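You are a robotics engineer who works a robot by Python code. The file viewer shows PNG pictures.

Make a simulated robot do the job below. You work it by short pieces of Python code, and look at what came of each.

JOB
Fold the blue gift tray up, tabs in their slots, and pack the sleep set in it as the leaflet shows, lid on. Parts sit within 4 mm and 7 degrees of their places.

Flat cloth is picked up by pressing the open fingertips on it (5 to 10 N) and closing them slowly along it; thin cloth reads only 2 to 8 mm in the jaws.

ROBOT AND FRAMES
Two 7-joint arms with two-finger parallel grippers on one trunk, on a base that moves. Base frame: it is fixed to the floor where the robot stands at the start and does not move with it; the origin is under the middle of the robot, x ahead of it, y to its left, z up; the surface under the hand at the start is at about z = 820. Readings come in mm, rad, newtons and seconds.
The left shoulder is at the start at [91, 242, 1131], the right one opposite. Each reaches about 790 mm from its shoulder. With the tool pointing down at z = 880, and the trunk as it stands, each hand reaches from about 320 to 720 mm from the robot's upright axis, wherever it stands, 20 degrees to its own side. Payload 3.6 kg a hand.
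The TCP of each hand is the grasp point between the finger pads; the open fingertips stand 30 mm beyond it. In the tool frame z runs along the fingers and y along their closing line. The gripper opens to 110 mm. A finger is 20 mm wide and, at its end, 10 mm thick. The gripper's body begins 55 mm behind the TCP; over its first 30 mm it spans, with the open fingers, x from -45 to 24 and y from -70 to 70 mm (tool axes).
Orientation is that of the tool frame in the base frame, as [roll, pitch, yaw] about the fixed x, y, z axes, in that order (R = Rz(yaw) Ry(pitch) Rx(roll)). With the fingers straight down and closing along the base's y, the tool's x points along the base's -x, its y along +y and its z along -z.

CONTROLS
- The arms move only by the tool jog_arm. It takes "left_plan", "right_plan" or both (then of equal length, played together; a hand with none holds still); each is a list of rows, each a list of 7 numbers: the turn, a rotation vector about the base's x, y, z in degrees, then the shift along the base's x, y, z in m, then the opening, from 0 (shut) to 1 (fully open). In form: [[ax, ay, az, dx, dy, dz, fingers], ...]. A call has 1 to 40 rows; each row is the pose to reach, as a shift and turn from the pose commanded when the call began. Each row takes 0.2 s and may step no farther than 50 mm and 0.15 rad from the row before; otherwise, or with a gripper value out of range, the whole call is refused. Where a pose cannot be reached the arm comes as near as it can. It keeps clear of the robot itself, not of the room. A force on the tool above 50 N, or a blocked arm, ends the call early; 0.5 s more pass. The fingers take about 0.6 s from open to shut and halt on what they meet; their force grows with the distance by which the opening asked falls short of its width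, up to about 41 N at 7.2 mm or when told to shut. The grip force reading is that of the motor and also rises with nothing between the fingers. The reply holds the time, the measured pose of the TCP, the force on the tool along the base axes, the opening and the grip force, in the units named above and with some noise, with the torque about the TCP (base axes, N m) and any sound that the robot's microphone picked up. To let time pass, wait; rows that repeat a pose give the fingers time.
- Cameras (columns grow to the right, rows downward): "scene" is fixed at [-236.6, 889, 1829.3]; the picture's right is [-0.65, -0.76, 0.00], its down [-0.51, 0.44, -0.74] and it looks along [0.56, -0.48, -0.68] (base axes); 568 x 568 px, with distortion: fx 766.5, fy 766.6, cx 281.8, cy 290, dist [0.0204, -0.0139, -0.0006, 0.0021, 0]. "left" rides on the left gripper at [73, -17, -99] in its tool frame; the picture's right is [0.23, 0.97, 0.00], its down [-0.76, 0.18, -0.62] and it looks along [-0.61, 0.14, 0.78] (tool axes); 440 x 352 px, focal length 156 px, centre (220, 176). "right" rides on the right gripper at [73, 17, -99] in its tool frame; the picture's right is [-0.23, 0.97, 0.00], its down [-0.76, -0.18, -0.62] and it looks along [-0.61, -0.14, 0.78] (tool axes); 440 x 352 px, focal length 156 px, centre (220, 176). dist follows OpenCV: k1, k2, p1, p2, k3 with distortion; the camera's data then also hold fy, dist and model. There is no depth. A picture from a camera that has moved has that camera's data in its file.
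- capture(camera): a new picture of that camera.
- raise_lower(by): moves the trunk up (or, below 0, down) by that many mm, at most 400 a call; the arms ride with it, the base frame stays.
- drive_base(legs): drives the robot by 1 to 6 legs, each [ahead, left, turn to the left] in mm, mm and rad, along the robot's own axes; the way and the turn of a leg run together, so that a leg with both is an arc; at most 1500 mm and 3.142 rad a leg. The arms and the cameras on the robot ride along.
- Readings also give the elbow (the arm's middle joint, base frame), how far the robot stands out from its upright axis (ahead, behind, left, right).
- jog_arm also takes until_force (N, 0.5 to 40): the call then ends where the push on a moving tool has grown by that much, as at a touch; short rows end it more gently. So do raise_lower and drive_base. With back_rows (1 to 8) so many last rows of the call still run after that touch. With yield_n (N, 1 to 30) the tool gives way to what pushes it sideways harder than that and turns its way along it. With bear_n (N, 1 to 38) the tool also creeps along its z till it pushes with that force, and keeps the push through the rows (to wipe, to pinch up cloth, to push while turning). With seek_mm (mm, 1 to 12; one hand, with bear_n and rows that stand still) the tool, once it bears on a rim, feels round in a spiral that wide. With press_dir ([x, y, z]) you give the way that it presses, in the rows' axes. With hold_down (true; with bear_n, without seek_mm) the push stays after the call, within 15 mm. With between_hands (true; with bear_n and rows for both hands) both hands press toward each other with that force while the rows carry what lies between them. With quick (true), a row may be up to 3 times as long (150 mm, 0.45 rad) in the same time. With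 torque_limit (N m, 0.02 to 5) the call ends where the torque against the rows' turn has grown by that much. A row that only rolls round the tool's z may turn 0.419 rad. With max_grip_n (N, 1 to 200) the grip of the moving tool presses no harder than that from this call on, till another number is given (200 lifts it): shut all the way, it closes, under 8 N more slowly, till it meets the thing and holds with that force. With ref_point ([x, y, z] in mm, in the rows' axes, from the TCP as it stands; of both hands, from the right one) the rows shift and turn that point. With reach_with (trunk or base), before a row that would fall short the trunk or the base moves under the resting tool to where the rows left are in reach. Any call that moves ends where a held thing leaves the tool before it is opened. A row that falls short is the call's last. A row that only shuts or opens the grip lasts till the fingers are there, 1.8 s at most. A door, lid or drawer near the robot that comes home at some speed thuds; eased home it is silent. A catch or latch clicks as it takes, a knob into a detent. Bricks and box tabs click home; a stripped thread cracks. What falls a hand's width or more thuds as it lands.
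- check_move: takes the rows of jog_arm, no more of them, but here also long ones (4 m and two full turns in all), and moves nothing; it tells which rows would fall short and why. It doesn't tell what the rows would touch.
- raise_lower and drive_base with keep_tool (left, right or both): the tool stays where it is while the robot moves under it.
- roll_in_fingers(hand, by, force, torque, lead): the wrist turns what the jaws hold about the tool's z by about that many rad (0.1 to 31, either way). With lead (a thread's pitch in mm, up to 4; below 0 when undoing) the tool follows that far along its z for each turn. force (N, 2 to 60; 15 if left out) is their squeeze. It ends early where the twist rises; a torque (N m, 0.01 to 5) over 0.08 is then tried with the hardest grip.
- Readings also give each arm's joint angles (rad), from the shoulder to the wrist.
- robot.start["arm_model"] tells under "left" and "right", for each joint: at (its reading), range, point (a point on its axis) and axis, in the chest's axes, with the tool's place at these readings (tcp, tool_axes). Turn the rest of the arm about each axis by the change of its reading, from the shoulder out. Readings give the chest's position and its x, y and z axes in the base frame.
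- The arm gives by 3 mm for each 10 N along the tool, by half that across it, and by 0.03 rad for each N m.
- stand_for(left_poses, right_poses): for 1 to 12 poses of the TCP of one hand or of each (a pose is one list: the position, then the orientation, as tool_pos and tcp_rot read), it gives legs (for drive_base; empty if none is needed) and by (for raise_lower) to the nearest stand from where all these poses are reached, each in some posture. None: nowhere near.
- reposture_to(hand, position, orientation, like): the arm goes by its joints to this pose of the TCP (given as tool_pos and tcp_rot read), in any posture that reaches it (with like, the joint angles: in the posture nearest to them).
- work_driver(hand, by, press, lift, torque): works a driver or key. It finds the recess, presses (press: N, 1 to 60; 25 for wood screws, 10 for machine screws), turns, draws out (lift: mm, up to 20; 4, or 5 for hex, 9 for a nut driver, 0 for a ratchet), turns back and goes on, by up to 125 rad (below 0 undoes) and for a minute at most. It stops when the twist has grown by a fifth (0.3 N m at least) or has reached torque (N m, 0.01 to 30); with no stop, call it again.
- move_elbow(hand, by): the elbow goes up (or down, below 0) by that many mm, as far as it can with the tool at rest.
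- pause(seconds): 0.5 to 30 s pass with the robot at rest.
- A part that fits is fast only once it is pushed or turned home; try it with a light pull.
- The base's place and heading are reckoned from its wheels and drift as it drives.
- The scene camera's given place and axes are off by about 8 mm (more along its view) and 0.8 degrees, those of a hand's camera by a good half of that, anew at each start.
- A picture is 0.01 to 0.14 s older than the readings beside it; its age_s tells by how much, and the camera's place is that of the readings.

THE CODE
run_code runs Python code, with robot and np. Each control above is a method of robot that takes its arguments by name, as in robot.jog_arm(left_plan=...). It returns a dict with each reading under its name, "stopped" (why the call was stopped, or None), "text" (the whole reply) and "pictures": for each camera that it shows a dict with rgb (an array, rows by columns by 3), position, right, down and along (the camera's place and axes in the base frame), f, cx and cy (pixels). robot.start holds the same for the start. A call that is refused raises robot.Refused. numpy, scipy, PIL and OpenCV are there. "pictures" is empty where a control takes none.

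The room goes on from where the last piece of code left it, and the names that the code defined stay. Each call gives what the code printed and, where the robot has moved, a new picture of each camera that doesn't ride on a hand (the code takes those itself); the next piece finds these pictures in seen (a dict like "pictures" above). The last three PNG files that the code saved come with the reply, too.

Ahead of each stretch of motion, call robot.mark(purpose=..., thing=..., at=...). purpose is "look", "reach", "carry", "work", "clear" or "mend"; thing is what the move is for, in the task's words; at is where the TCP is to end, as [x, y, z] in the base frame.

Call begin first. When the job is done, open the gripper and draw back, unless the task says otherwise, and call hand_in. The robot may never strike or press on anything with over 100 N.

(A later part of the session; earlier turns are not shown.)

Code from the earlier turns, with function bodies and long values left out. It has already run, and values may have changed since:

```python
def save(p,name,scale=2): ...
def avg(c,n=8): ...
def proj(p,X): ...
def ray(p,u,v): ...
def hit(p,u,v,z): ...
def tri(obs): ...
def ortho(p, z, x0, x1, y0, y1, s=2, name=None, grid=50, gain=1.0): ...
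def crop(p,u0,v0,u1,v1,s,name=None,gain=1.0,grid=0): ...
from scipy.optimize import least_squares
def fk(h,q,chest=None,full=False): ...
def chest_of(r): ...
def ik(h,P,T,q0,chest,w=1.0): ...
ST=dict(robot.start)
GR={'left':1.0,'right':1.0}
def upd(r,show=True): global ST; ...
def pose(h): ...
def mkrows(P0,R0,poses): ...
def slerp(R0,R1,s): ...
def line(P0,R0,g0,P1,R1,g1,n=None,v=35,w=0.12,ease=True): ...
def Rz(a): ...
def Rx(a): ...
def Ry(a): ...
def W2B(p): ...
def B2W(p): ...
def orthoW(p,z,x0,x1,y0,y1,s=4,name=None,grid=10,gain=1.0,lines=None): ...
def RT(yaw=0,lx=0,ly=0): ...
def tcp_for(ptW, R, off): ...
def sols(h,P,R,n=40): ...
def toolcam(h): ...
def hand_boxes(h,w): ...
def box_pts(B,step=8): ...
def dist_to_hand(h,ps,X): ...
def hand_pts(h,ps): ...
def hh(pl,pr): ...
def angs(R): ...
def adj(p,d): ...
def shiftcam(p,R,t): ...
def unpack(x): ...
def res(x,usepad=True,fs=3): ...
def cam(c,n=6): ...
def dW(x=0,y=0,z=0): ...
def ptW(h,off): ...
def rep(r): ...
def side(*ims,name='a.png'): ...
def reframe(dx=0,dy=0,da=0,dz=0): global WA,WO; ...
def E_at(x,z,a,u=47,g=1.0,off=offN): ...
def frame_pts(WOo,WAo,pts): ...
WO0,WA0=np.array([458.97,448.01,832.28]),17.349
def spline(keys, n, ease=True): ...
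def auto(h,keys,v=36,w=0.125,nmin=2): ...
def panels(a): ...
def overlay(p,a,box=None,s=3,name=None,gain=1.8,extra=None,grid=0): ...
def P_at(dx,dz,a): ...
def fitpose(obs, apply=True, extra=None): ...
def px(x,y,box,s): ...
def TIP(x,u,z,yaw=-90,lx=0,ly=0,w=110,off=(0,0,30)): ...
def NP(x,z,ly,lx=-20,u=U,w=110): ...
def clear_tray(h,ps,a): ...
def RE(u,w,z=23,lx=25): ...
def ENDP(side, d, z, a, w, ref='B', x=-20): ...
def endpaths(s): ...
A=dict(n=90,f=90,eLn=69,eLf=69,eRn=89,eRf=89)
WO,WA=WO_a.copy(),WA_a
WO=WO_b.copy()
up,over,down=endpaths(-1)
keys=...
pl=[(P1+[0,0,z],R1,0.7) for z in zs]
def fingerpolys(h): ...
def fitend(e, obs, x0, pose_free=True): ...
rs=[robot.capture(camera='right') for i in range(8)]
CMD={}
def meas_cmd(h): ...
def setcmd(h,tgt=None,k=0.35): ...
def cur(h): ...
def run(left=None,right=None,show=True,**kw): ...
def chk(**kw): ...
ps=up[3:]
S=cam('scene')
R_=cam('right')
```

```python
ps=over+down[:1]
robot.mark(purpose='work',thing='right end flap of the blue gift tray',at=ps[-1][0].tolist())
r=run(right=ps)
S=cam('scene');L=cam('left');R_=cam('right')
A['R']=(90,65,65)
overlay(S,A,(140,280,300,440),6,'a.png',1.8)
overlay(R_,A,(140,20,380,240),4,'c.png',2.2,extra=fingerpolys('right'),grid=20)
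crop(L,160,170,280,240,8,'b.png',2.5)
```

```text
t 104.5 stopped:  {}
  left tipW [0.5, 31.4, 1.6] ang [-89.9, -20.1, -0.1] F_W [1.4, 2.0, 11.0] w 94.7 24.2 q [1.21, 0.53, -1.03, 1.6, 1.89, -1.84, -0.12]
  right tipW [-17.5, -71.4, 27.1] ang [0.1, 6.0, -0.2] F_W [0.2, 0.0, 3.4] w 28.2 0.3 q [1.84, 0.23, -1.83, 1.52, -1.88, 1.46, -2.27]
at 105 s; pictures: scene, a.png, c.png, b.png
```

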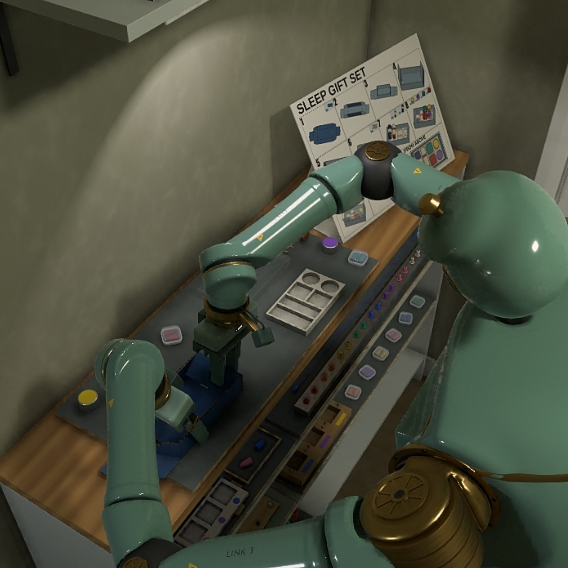

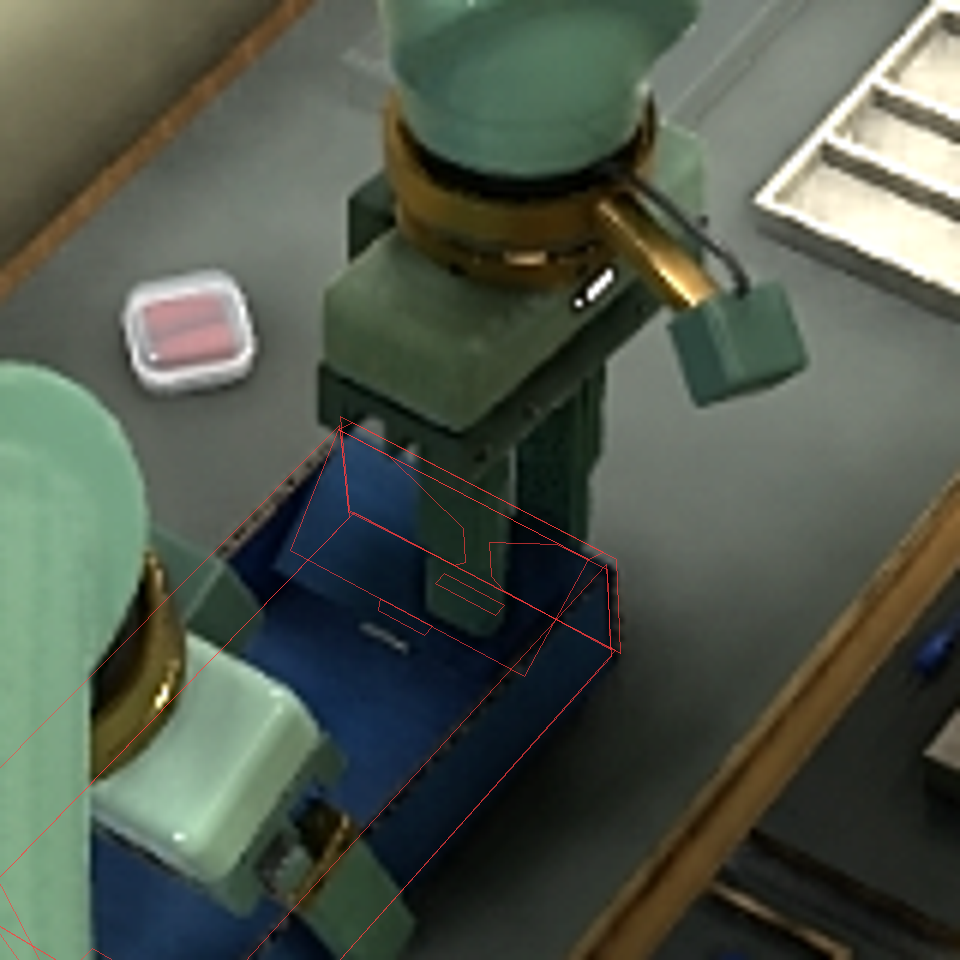

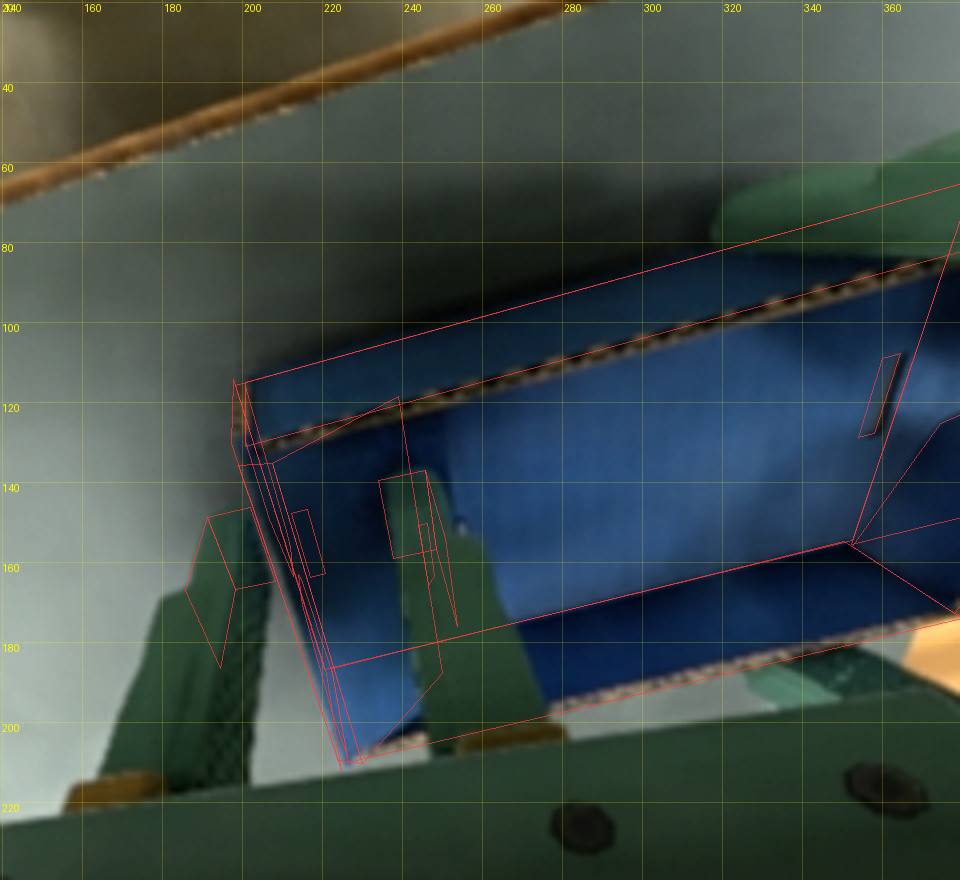

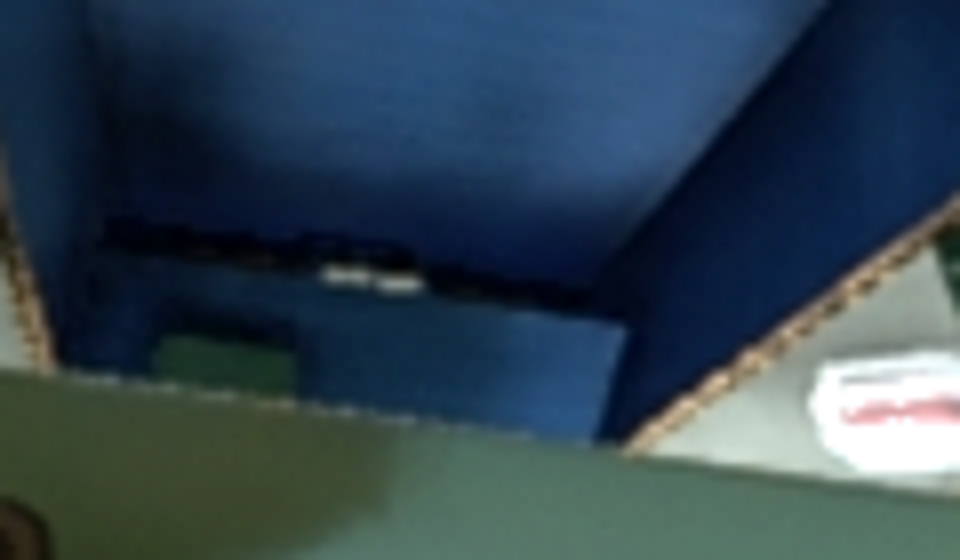

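```python
ps=down[1:-1]+[ENDP(-1,73.6,11,0,12.6,'E')]
robot.mark(purpose='work',thing='right tab into its slot',at=ps[-1][0].tolist())
r=run(right=ps,max_grip_n=18)
print(r['text'][-600:])
S=cam('scene');L=cam('left');R_=cam('right')
A['R']=(90,90,88)
overlay(R_,A,(140,20,380,240),4,'c.png',2.2,extra=fingerpolys('right'),grid=20)
crop(R_,170,70,290,220,7,'a.png',2.5)
crop(L,160,170,280,240,8,'b.png',2.5)
```

```text
t 106.2 stopped:  {}
  left tipW [0.1, 30.3, 2.3] ang [-89.9, -20.1, -0.0] F_W [1.8, -1.3, 10.5] w 94.7 24.5 q [1.21, 0.52, -1.03, 1.6, 1.89, -1.84, -0.11]
  right tipW [-20.2, -75.9, 13.9] ang [0.2, 1.1, -0.2] F_W [-0.6, 6.9, 7.1] w 18.5 15.9 q [1.85, 0.18, -1.88, 1.48, -1.9, 1.5, -2.27]
, 419.0, 876.2]
right_tcp_rot: [3.123, 0.004, -2.864]
right_ft_force: [-2.4, 6.5, 7.1]
right_ft_torque: [0.62, 0.13, -0.05]
right_width: 18.5
right_finger_force: 15.9
right_joint angles: [1.85, 0.178, -1.883, 1.484, -1.899, 1.501, -2.272]
right_elbow: [422.4, 137.2, 1145.9]
right joints allow a turn about the tool's z of: [5.76, -0.698]
trunk travel left (down, up): [-248.0, 515.0]
robot x, y, heading: [-44.6, 274.5, 0.306]
stands out: [599.0, 292.0, 454.0, 337.0]
chest position: [22.3, 294.9, 1134.4]
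chest axes: [[0.9346, 0.2952, -0.1986], [-0.3013, 0.9535, -0.0005], [0.1892, 0.0603, 0.9801]]
at 106 s; pictures: scene, c.png, a.png, b.png
```

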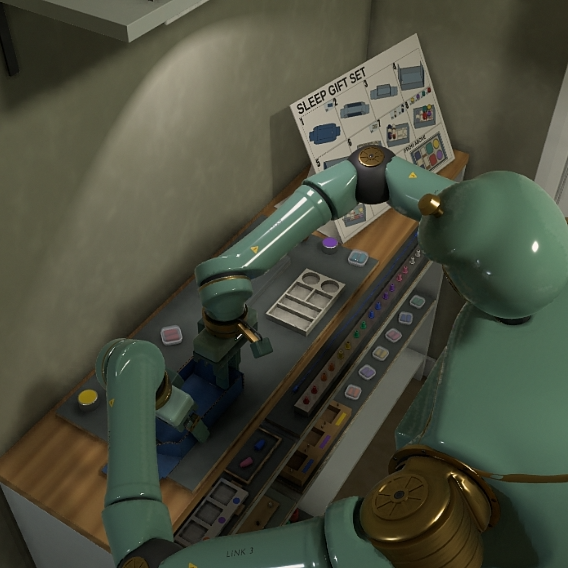

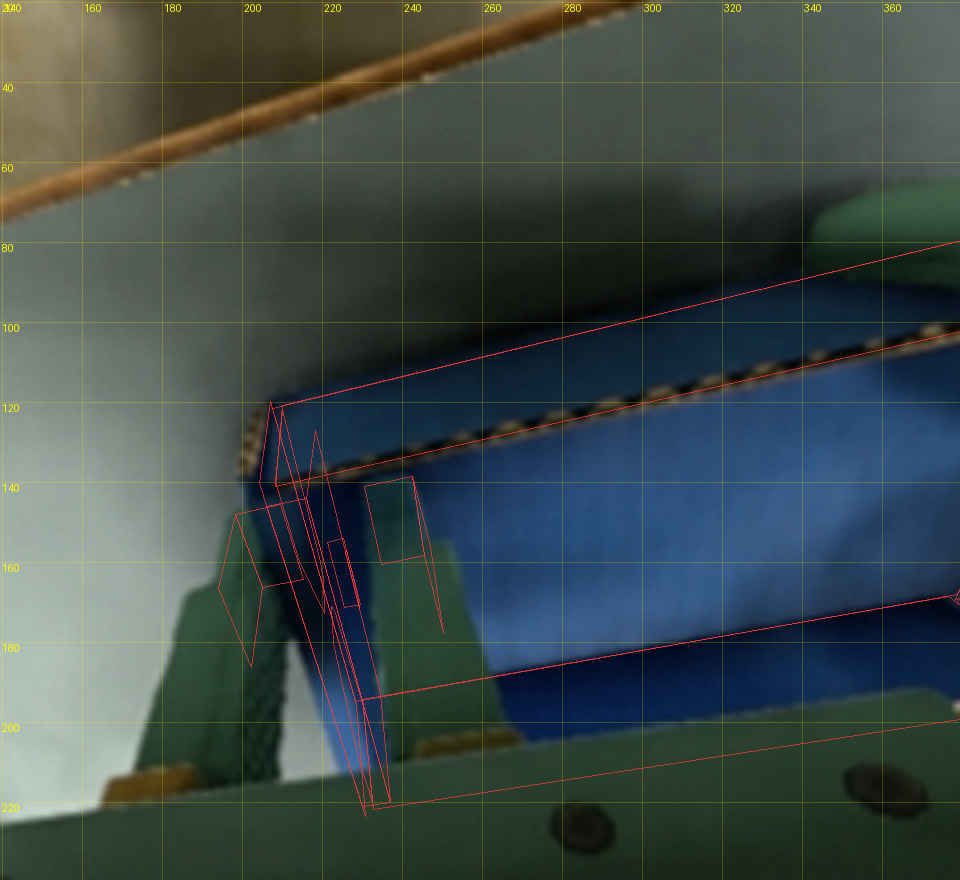

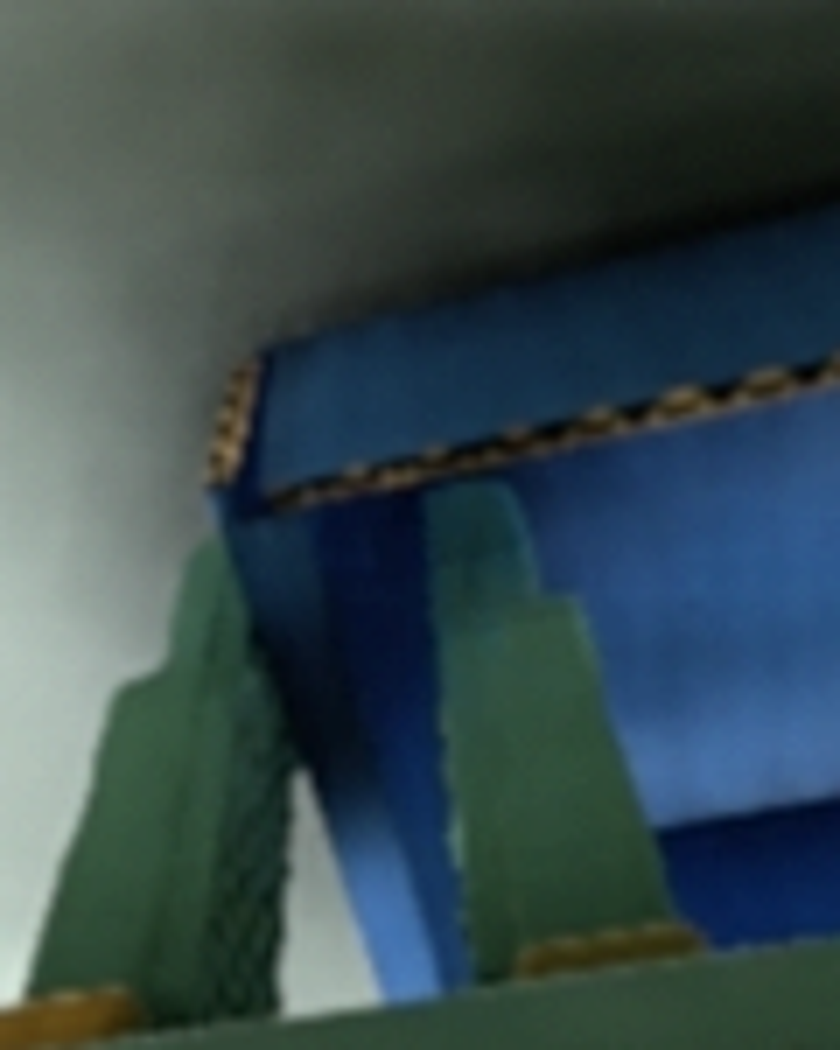

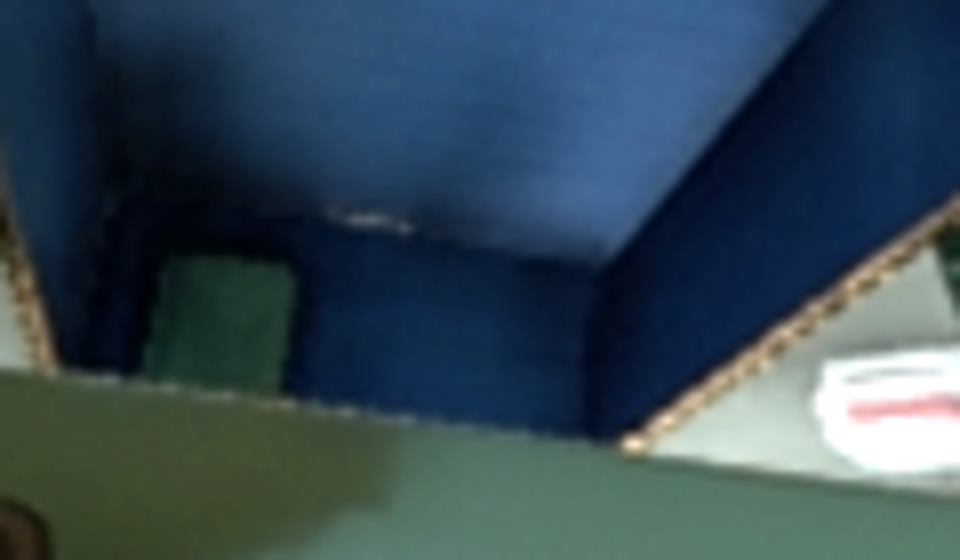

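```python
ps=[ENDP(-1,79.7,13,0,10,'C'),ENDP(-1,79.7,15,0,8,'C'),ENDP(-1,79.7,15.5,0,5,'C'),ENDP(-1,79.7,15.5,0,5,'C')]
robot.mark(purpose='work',thing='right tab into its slot',at=ps[-1][0].tolist())
r=run(right=ps,max_grip_n=22)
print(r['text'][:300])
S=cam('scene');L=cam('left');R_=cam('right')
overlay(R_,A,(140,20,380,240),4,'c.png',2.2,extra=fingerpolys('right'),grid=20)
crop(R_,170,70,290,220,7,'a.png',2.5)
crop(L,160,170,280,240,8,'b.png',2.5)
```

```text
t 107.6 stopped:  {}
  left tipW [-1.0, 29.8, 1.0] ang [-89.9, -20.2, -0.0] F_W [-0.3, -1.3, 10.3] w 94.7 24.2 q [1.21, 0.52, -1.03, 1.6, 1.89, -1.84, -0.12]
  right tipW [-21.1, -81.2, 15.9] ang [-0.0, -0.5, 0.1] F_W [0.2, 0.2, 0.7] w 8.8 14.3 q [1.86, 0.17, -1.9, 1.48, -1.9, 1.52, -2.28]
time: 107.6
left_tool_pos: [432.3, 536.5, 861.4]
left_tcp_rot: [-3.141, 0.353, 1.847]
left_ft_force: [0.1, -1.3, 10.3]
left_ft_torque: [-0.13, -0.21, 0.14]
left_width: 94.7
left_finger_force: 24.2
left_joint angles: [1.206, 0.525, -1.031, 1.597, 1.89, -1.836, -0.115]
left_elbow: [163.3, 732.9, 993.9
at 108 s; pictures: scene, c.png, a.png, b.png
```

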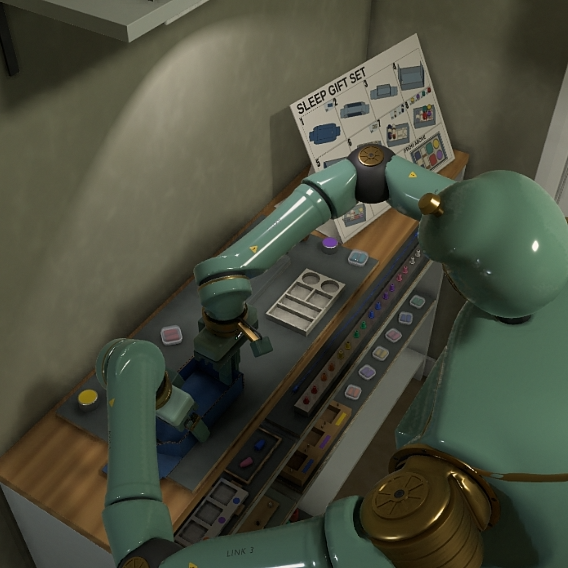

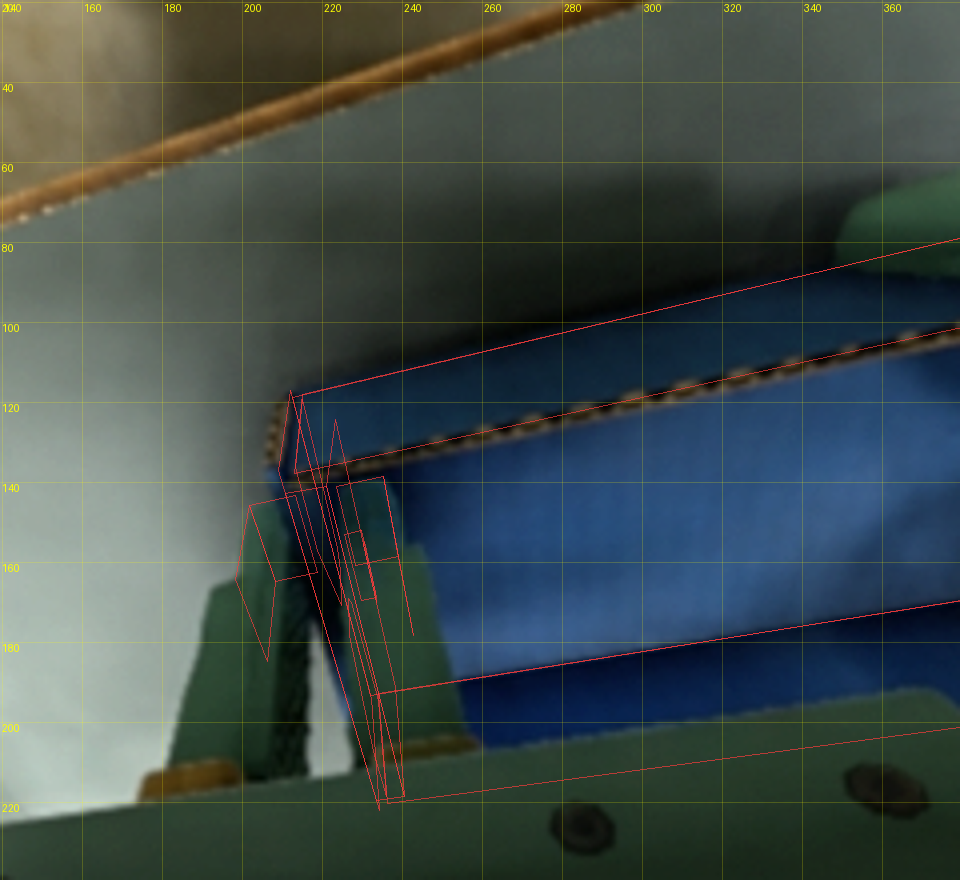

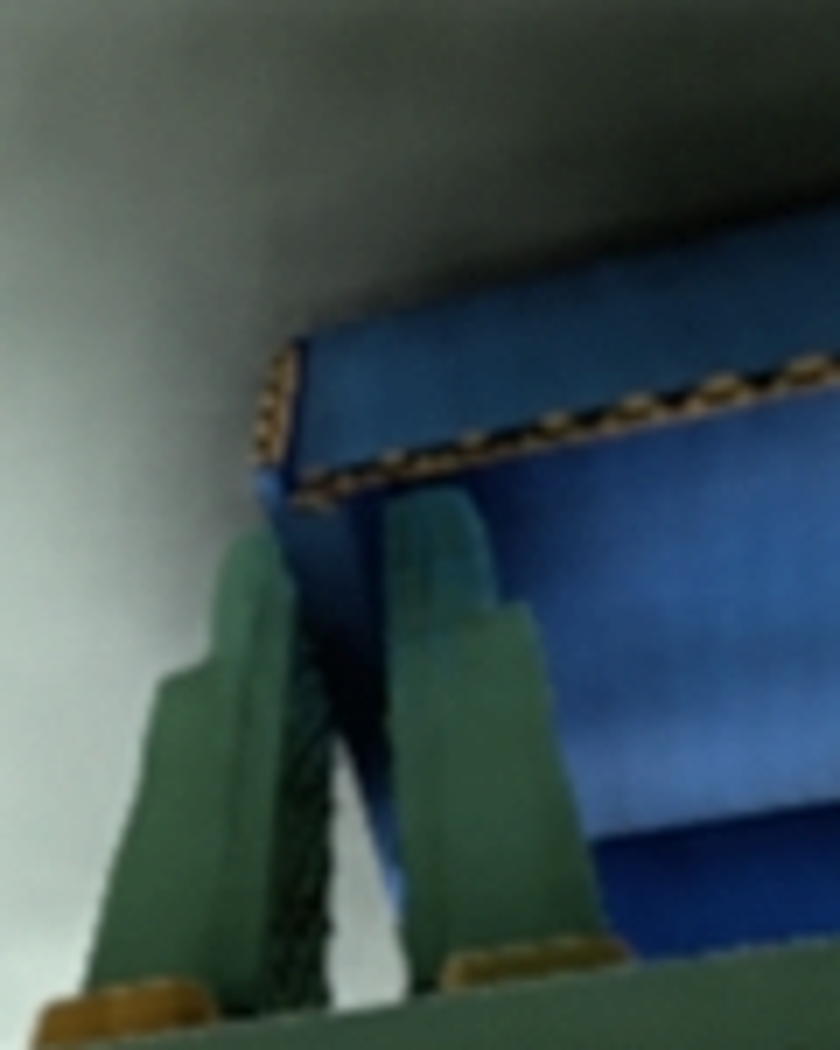

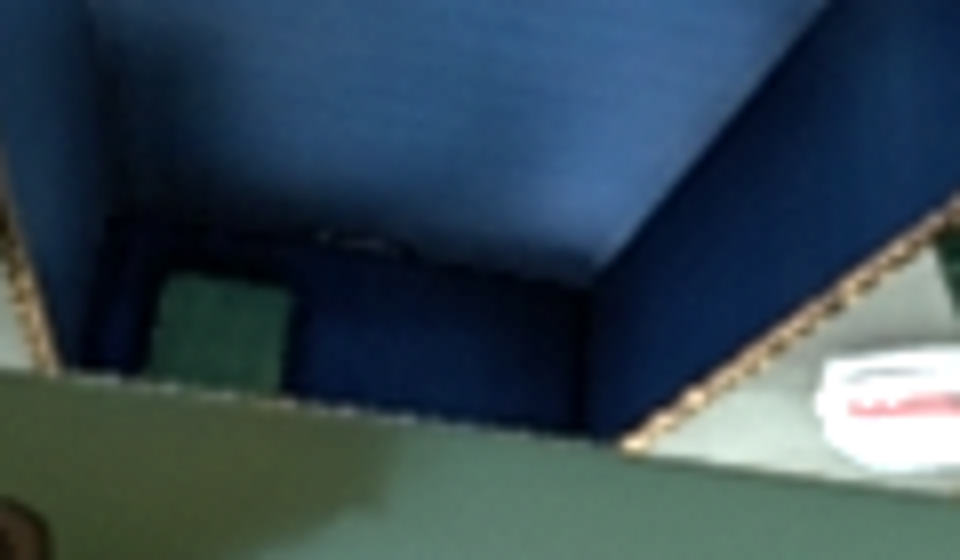

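```python
print(r['text']);print([k for k in robot.start])
L=cam('left',16)
crop(L,185,188,225,212,24,'b.png',4.0)
overlay(L,A,(165,180,245,228),12,'a.png',3.5)
```

```text
time: 107.6
left_tool_pos: [432.3, 536.5, 861.4]
left_tcp_rot: [-3.141, 0.353, 1.847]
left_ft_force: [0.1, -1.3, 10.3]
left_ft_torque: [-0.13, -0.21, 0.14]
left_width: 94.7
left_finger_force: 24.2
left_joint angles: [1.206, 0.525, -1.031, 1.597, 1.89, -1.836, -0.115]
left_elbow: [163.3, 732.9, 993.9]
right_tool_pos: [445.8, 414.5, 878.2]
right_tcp_rot: [-3.133, -0.002, -2.868]
right_ft_force: [0.1, 0.2, 0.7]
right_ft_torque: [0.03, 0.1, 0.03]
right_width: 8.8
right_finger_force: 14.3
right_joint angles: [1.861, 0.171, -1.895, 1.477, -1.895, 1.525, -2.283]
right_elbow: [418.9, 140.3, 1149.0]
right joints allow a turn about the tool's z of: [5.76, -0.698]
trunk travel left (down, up): [-248.0, 515.0]
robot x, y, heading: [-44.6, 274.4, 0.306]
stands out: [599.0, 292.0, 453.0, 336.0]
chest position: [23.3, 294.3, 1134.5]
chest axes: [[0.9345, 0.2951, -0.1989], [-0.3011, 0.9536, 0.0002], [0.1897, 0.0597, 0.98]]
['stopped', 'text', 'time', 'left_tool_pos', 'left_tcp_rot', 'left_ft_force', 'left_ft_torque', 'left_width', 'left_finger_force', 'left_joint angles', 'left_elbow', 'right_tool_pos', 'right_tcp_rot', 'right_ft_force', 'right_ft_torque', 'right_width', 'right_finger_force', 'right_joint angles', 'right_elbow', 'trunk travel left (down, up)', 'robot x, y, heading', 'stands out', 'chest position', 'chest axes', 'pictures', 'arm_model']
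at 108 s; pictures: b.png, a.png
```

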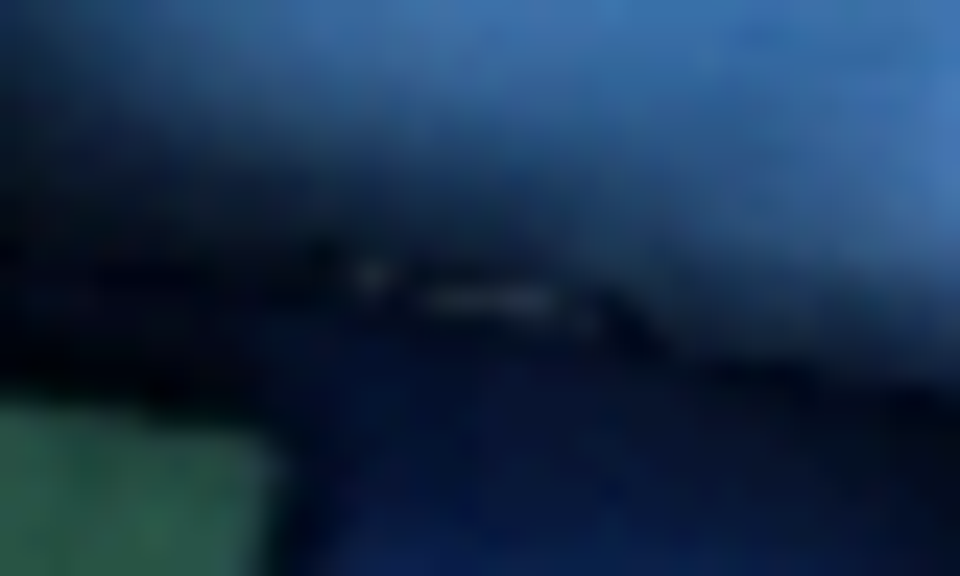

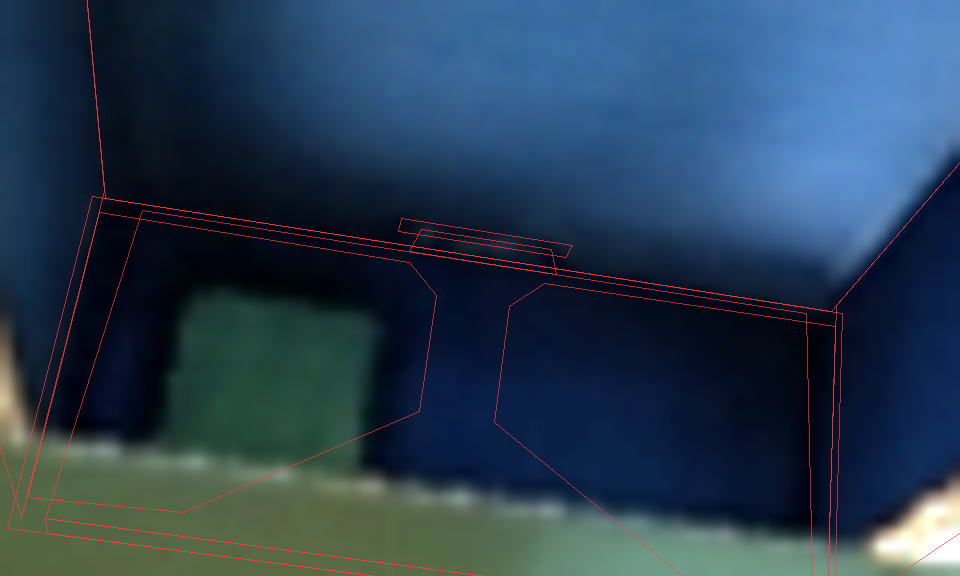

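```python
ps=[ENDP(-1,80,z,0,5.5,'C') for z in(12,9,6,3,3)]
robot.mark(purpose='work',thing='right tab into its slot',at=ps[-1][0].tolist())
r=run(right=ps,max_grip_n=12)
print([l for l in r['text'].split('\n') if 'sound' in l or 'click' in l or 'heard' in l])
L=cam('left',16);R_=cam('right')
crop(L,185,188,225,212,24,'b.png',4.0)
crop(R_,170,70,290,220,7,'a.png',2.5)
```

```text
t 108.7 stopped:  {'heard': 'click'}
  left tipW [-1.0, 29.8, 1.0] ang [-89.8, -20.2, -0.1] F_W [3.2, -1.0, 9.5] w 94.7 25.2 q [1.21, 0.52, -1.03, 1.59, 1.89, -1.83, -0.12]
  right tipW [-20.5, -81.6, 12.9] ang [0.1, -0.4, -0.1] F_W [-4.2, -1.8, 24.5] w 9.3 14.1 q [1.85, 0.17, -1.9, 1.47, -1.9, 1.52, -2.28]
['heard: click']
at 109 s; pictures: scene, b.png, a.png
```

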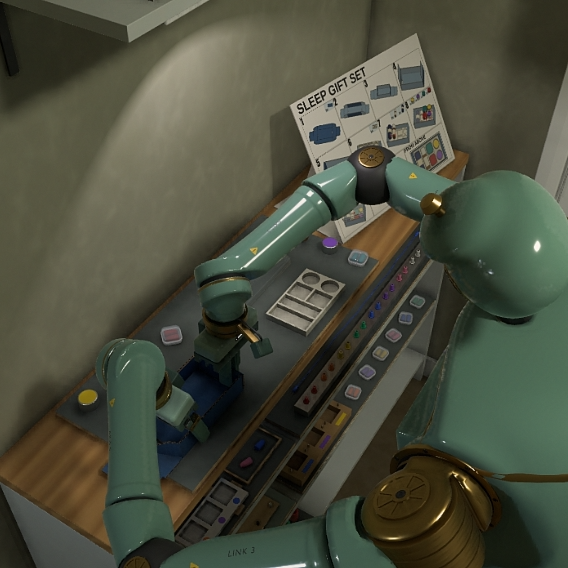

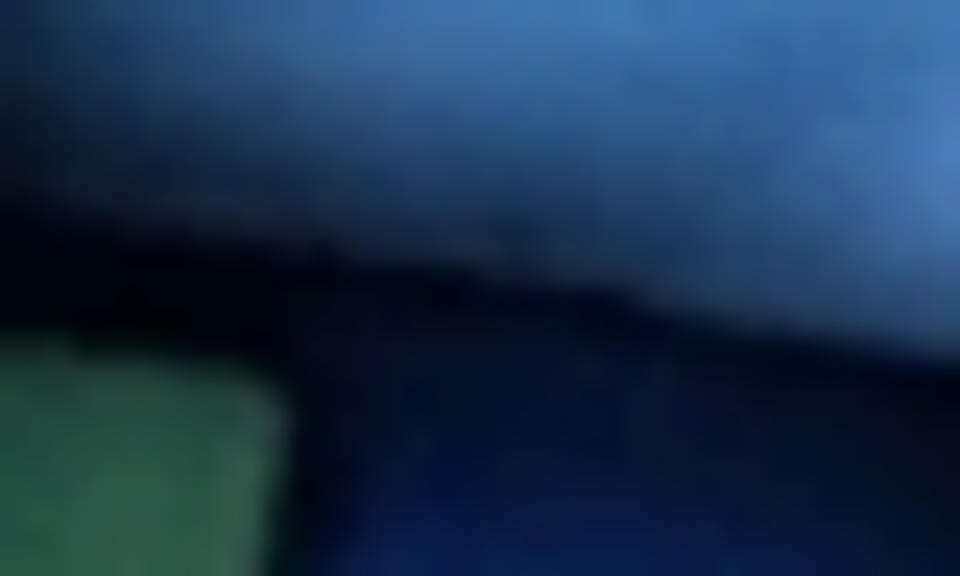

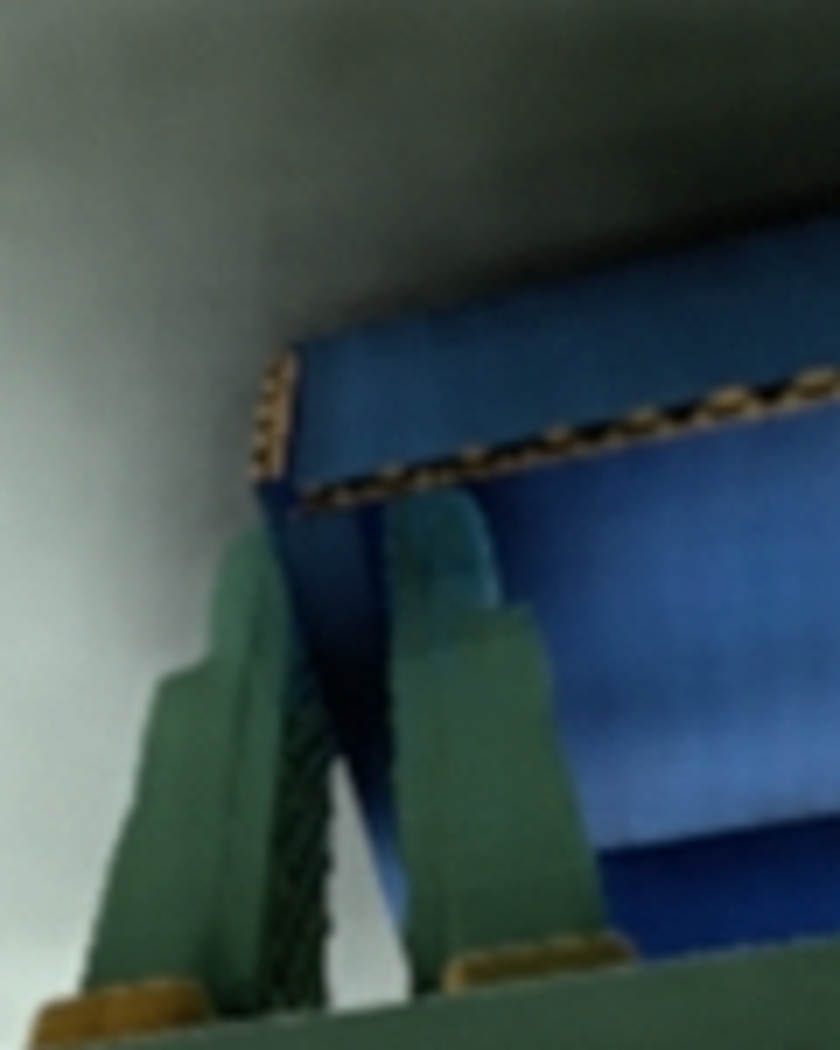

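```python
print(frame_pts(WO0,WA0,[[0,0,0]]) if False else (WO-np.array(WO0))@Rz(WA0),WA)
A['R']=(90,90,90)
ks=[ENDP(-1,80,16,0,20,'C'),TIP(-15,-78,48,yaw=-12,lx=3,w=36),TIP(-4,-58,56,yaw=-55,lx=12,w=90),TIP(0,-46,46,yaw=-86,lx=19,w=110),TIP(0,-41,22,lx=20,w=110),TIP(0,-40,2,lx=20,w=110)]
pr=auto('right',ks);print(len(pr))
print(clear_tray('right',pr,A));print([hh((*pose('left'),94.7/110),p) for p in pr])
chk(right=pr)
```

```text
[ 7.66497607e-01  5.22355918e+01 -4.25019512e-03] 15.699324895611747
24
[2.8, 6.3, 8.3, 9.8, 10.2, 11.9, 13.5, 14.3, 14.3, 13.5, 12.4, 11.6, 10.9, 9.9, 8.0, 8.1, 8.4, 8.8, 8.6, 8.5, 8.9, 9.0, 9.0, 9.0]
[26.8, 27.4, 30.1, 32.8, 35.6, 37.9, 39.0, 39.8, 40.4, 41.6, 42.3, 35.4, 31.6, 30.2, 30.3, 31.5, 33.5, 35.1, 35.7, 34.1, 30.6, 26.6, 22.9, 19.4]
every row is in reach
at 109 s; pictures: scene
```

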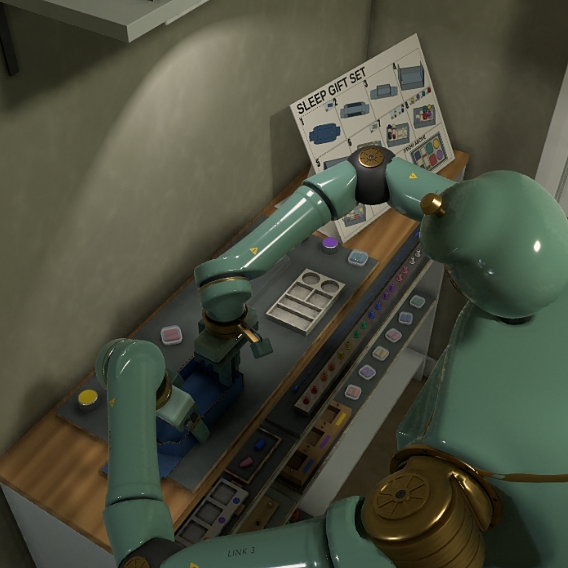

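```python
ks=[ENDP(-1,80,16,0,20,'C'),TIP(-15,-78,48,yaw=-12,lx=3,w=36),TIP(-4,-61,57,yaw=-55,lx=12,w=92),TIP(0,-51,47,yaw=-86,lx=20,w=110),TIP(0,-46,22,lx=22,w=110),TIP(0,-45,3.5,lx=22,w=110)]
pr=auto('right',ks)
robot.mark(purpose='reach',thing='long walls of the blue gift tray',at=pr[-1][0].tolist())
r=run(right=pr,max_grip_n=25)
S=cam('scene');L=cam('left',10);R_=cam('right')
overlay(S,A,(120,300,280,460),6,'a.png',1.8)
crop(L,160,170,280,240,8,'b.png',2.5)
overlay(R_,A,None,2.5,'c.png',1.8,extra=fingerpolys('right'))
```

```text
t 114.2 stopped:  {}
  left tipW [-0.9, 30.1, 1.0] ang [-89.8, -20.4, -0.1] F_W [-1.8, -0.8, 11.0] w 94.7 24.7 q [1.21, 0.52, -1.03, 1.6, 1.89, -1.84, -0.12]
  right tipW [-0.3, -44.6, 2.6] ang [-89.8, 22.1, 0.3] F_W [-0.2, 0.3, -0.4] w 109.7 0.1 q [1.59, 0.32, -1.6, 1.47, -1.94, 1.31, -0.78]
at 114 s; pictures: scene, a.png, b.png, c.png
```

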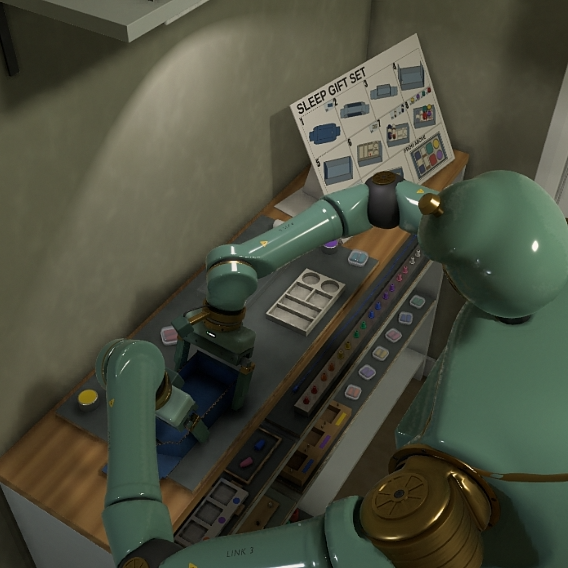

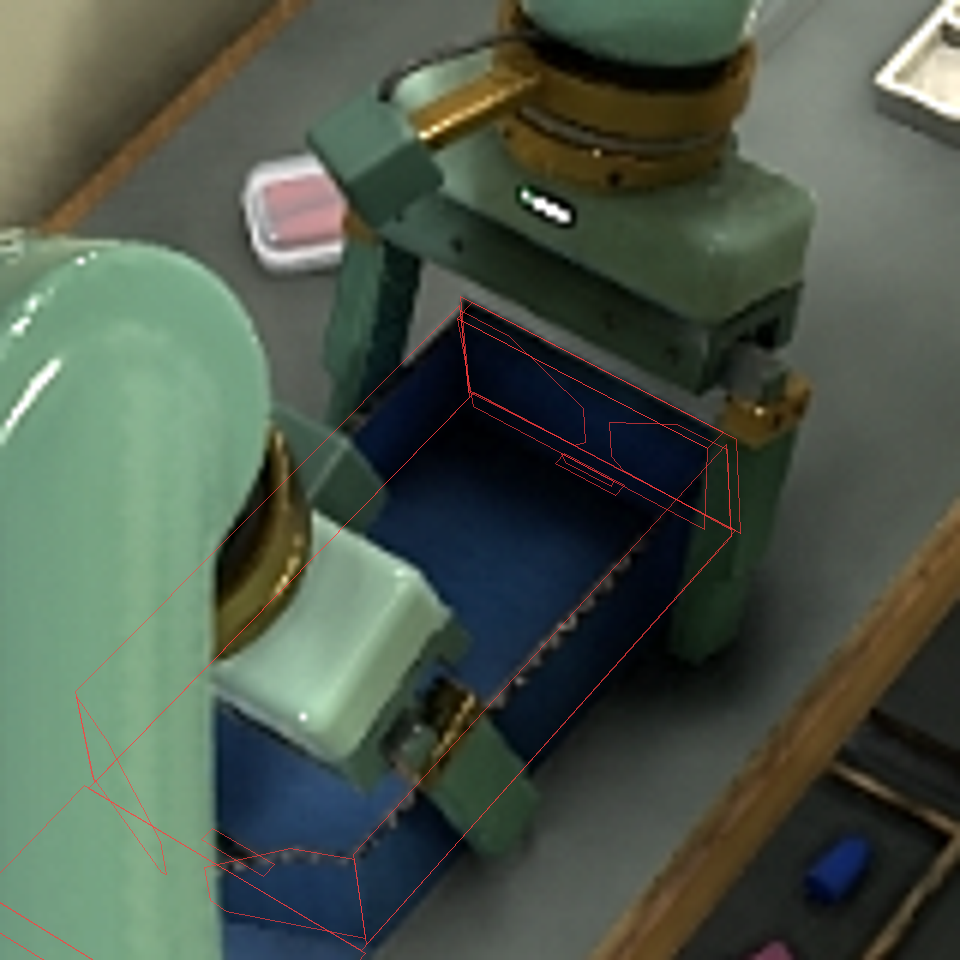

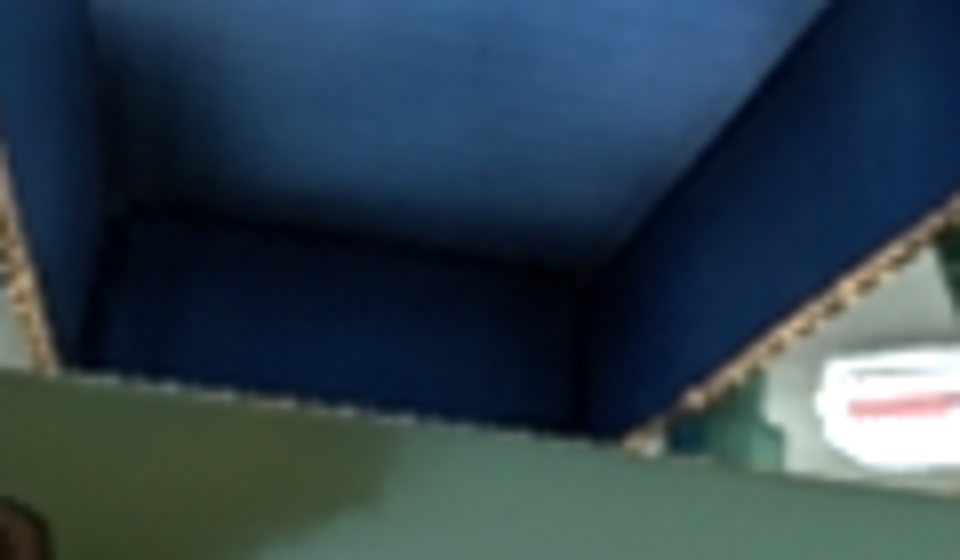

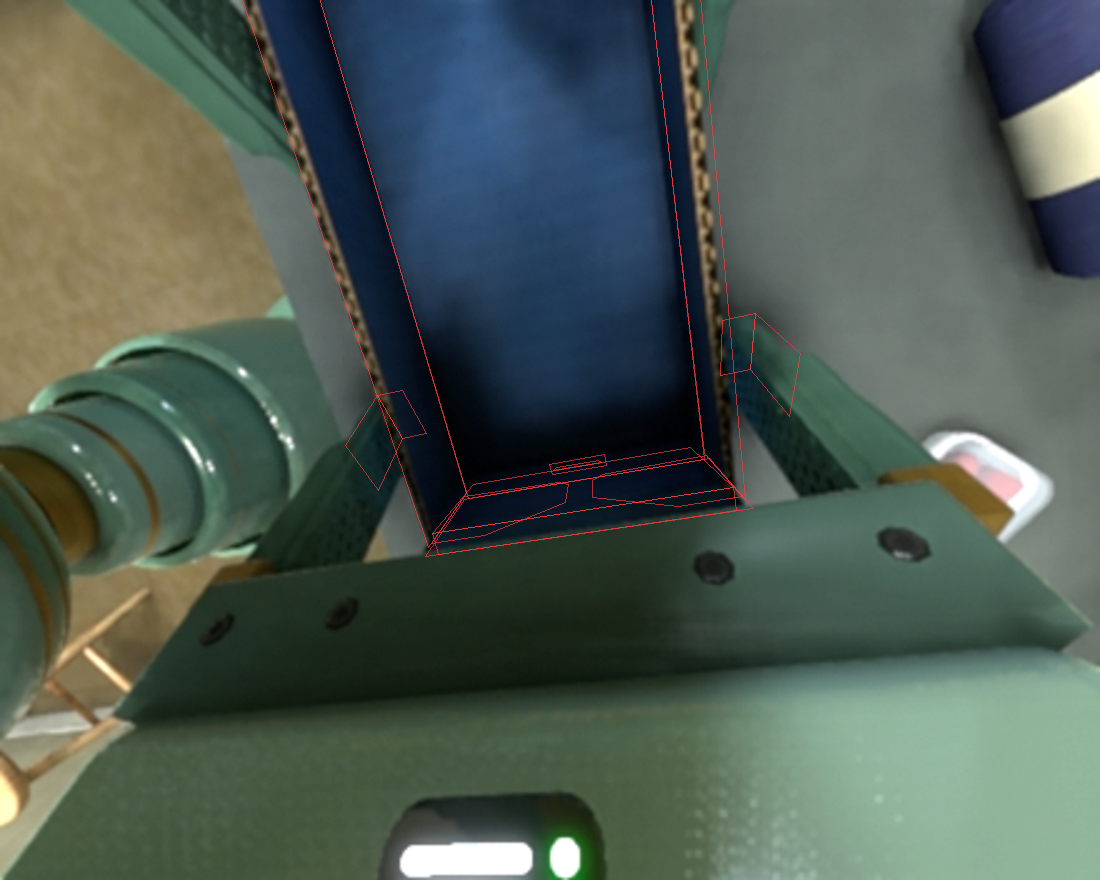

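```python
robot.mark(purpose='reach',thing='long walls of the blue gift tray',at=CMD['right'][0].tolist())
P,R,_=cur('right')
r=run(right=[(P,R,0.7),TIP(-0.3,-45,0,lx=22,w=77),TIP(-0.3,-45,-2.5,lx=22,w=77)],max_grip_n=25)
def LE(u,w,z=23,lx=-25): return TIP(0,u,z,lx=lx,w=w,off=(-10,0,30))
ks=[TIP(0,31,3,lx=-20,w=108),TIP(0,42,9,lx=-21,w=110),TIP(0,66,15,lx=-23,w=110),LE(88,110),LE(100,100),LE(100,76),LE(96,55)]+[LE(*k) for k in[(89,43),(82,39),(75,38),(68,38),(62,39),(58,44),(57,46),(55.5,52),(55,58),(55,61)]]
print(clear_tray('left',ks,A));print([hh(p,(*pose('right'),94.7/110)) for p in ks]);chk(left=ks)
```

```text
t 115.8 stopped:  {}
  left tipW [-1.0, 30.2, 1.0] ang [-89.9, -20.3, -0.1] F_W [0.7, -1.3, 10.5] w 94.7 25.1 q [1.21, 0.52, -1.03, 1.6, 1.89, -1.84, -0.12]
  right tipW [0.3, -44.0, 3.5] ang [-90.0, 22.2, 0.1] F_W [3.5, 2.9, 11.1] w 94.6 23.5 q [1.59, 0.32, -1.6, 1.47, -1.94, 1.31, -0.78]
[8.0, 9.0, 9.0, 11.6, 14.8, 14.6, 10.5, 1.9, 0.0, 0.0, 0.0, 0.0, 0.5, 0.4, 0.8, 0.3, 0.2]
[29.3, 39.8, 63.6, 93.7, 104.8, 104.8, 101.1, 94.6, 88.2, 81.9, 75.5, 70.1, 66.5, 65.6, 64.2, 63.8, 63.8]
every row is in reach
at 116 s; pictures: scene
```

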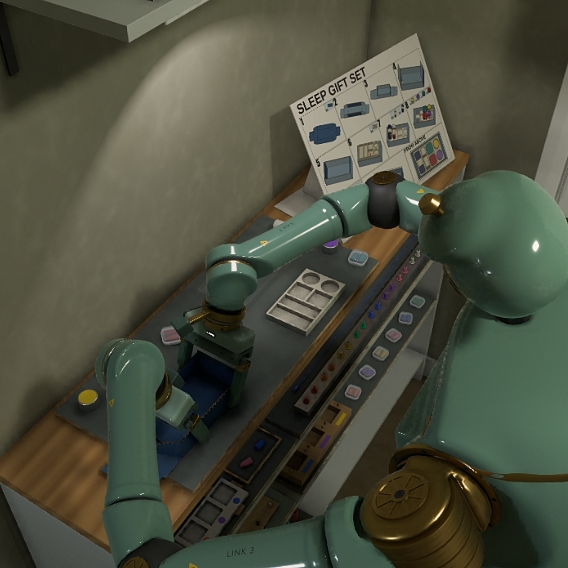

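```python
ks=[TIP(0,31,3,lx=-20,w=108),TIP(0,40,9,lx=-21,w=110),TIP(0,64,15,lx=-23,w=110),LE(84,110),LE(98,102),LE(101,76),LE(99,55),LE(95,46)]+[LE(*k) for k in[(89,42),(82,39),(75,38),(68,38),(62,39),(58,44),(57,46),(55.5,52),(55,58),(55,61)]]
robot.mark(purpose='work',thing='left ears of the blue gift tray',at=ks[-1][0].tolist())
r=run(left=ks,max_grip_n=200)
S=cam('scene');L=cam('left',8);R_=cam('right')
A.update(eLn=168,eLf=168)
overlay(L,A,None,2.5,'b.png',1.8,extra=fingerpolys('left'))
overlay(R_,A,None,2.5,'c.png',1.8)
```

```text
t 120.0 stopped:  {}
  left tipW [-0.1, 65.3, 18.4] ang [-90.4, -25.0, 0.0] F_W [-0.7, -0.2, 0.1] w 60.6 0.1 q [1.17, 0.63, -0.94, 1.62, 1.98, -1.83, -0.22]
  right tipW [0.0, -44.1, 3.5] ang [-89.9, 22.5, 0.2] F_W [0.7, 0.7, 10.6] w 94.6 23.3 q [1.59, 0.32, -1.6, 1.47, -1.94, 1.3, -0.79]
at 120 s; pictures: scene, b.png, c.png
```

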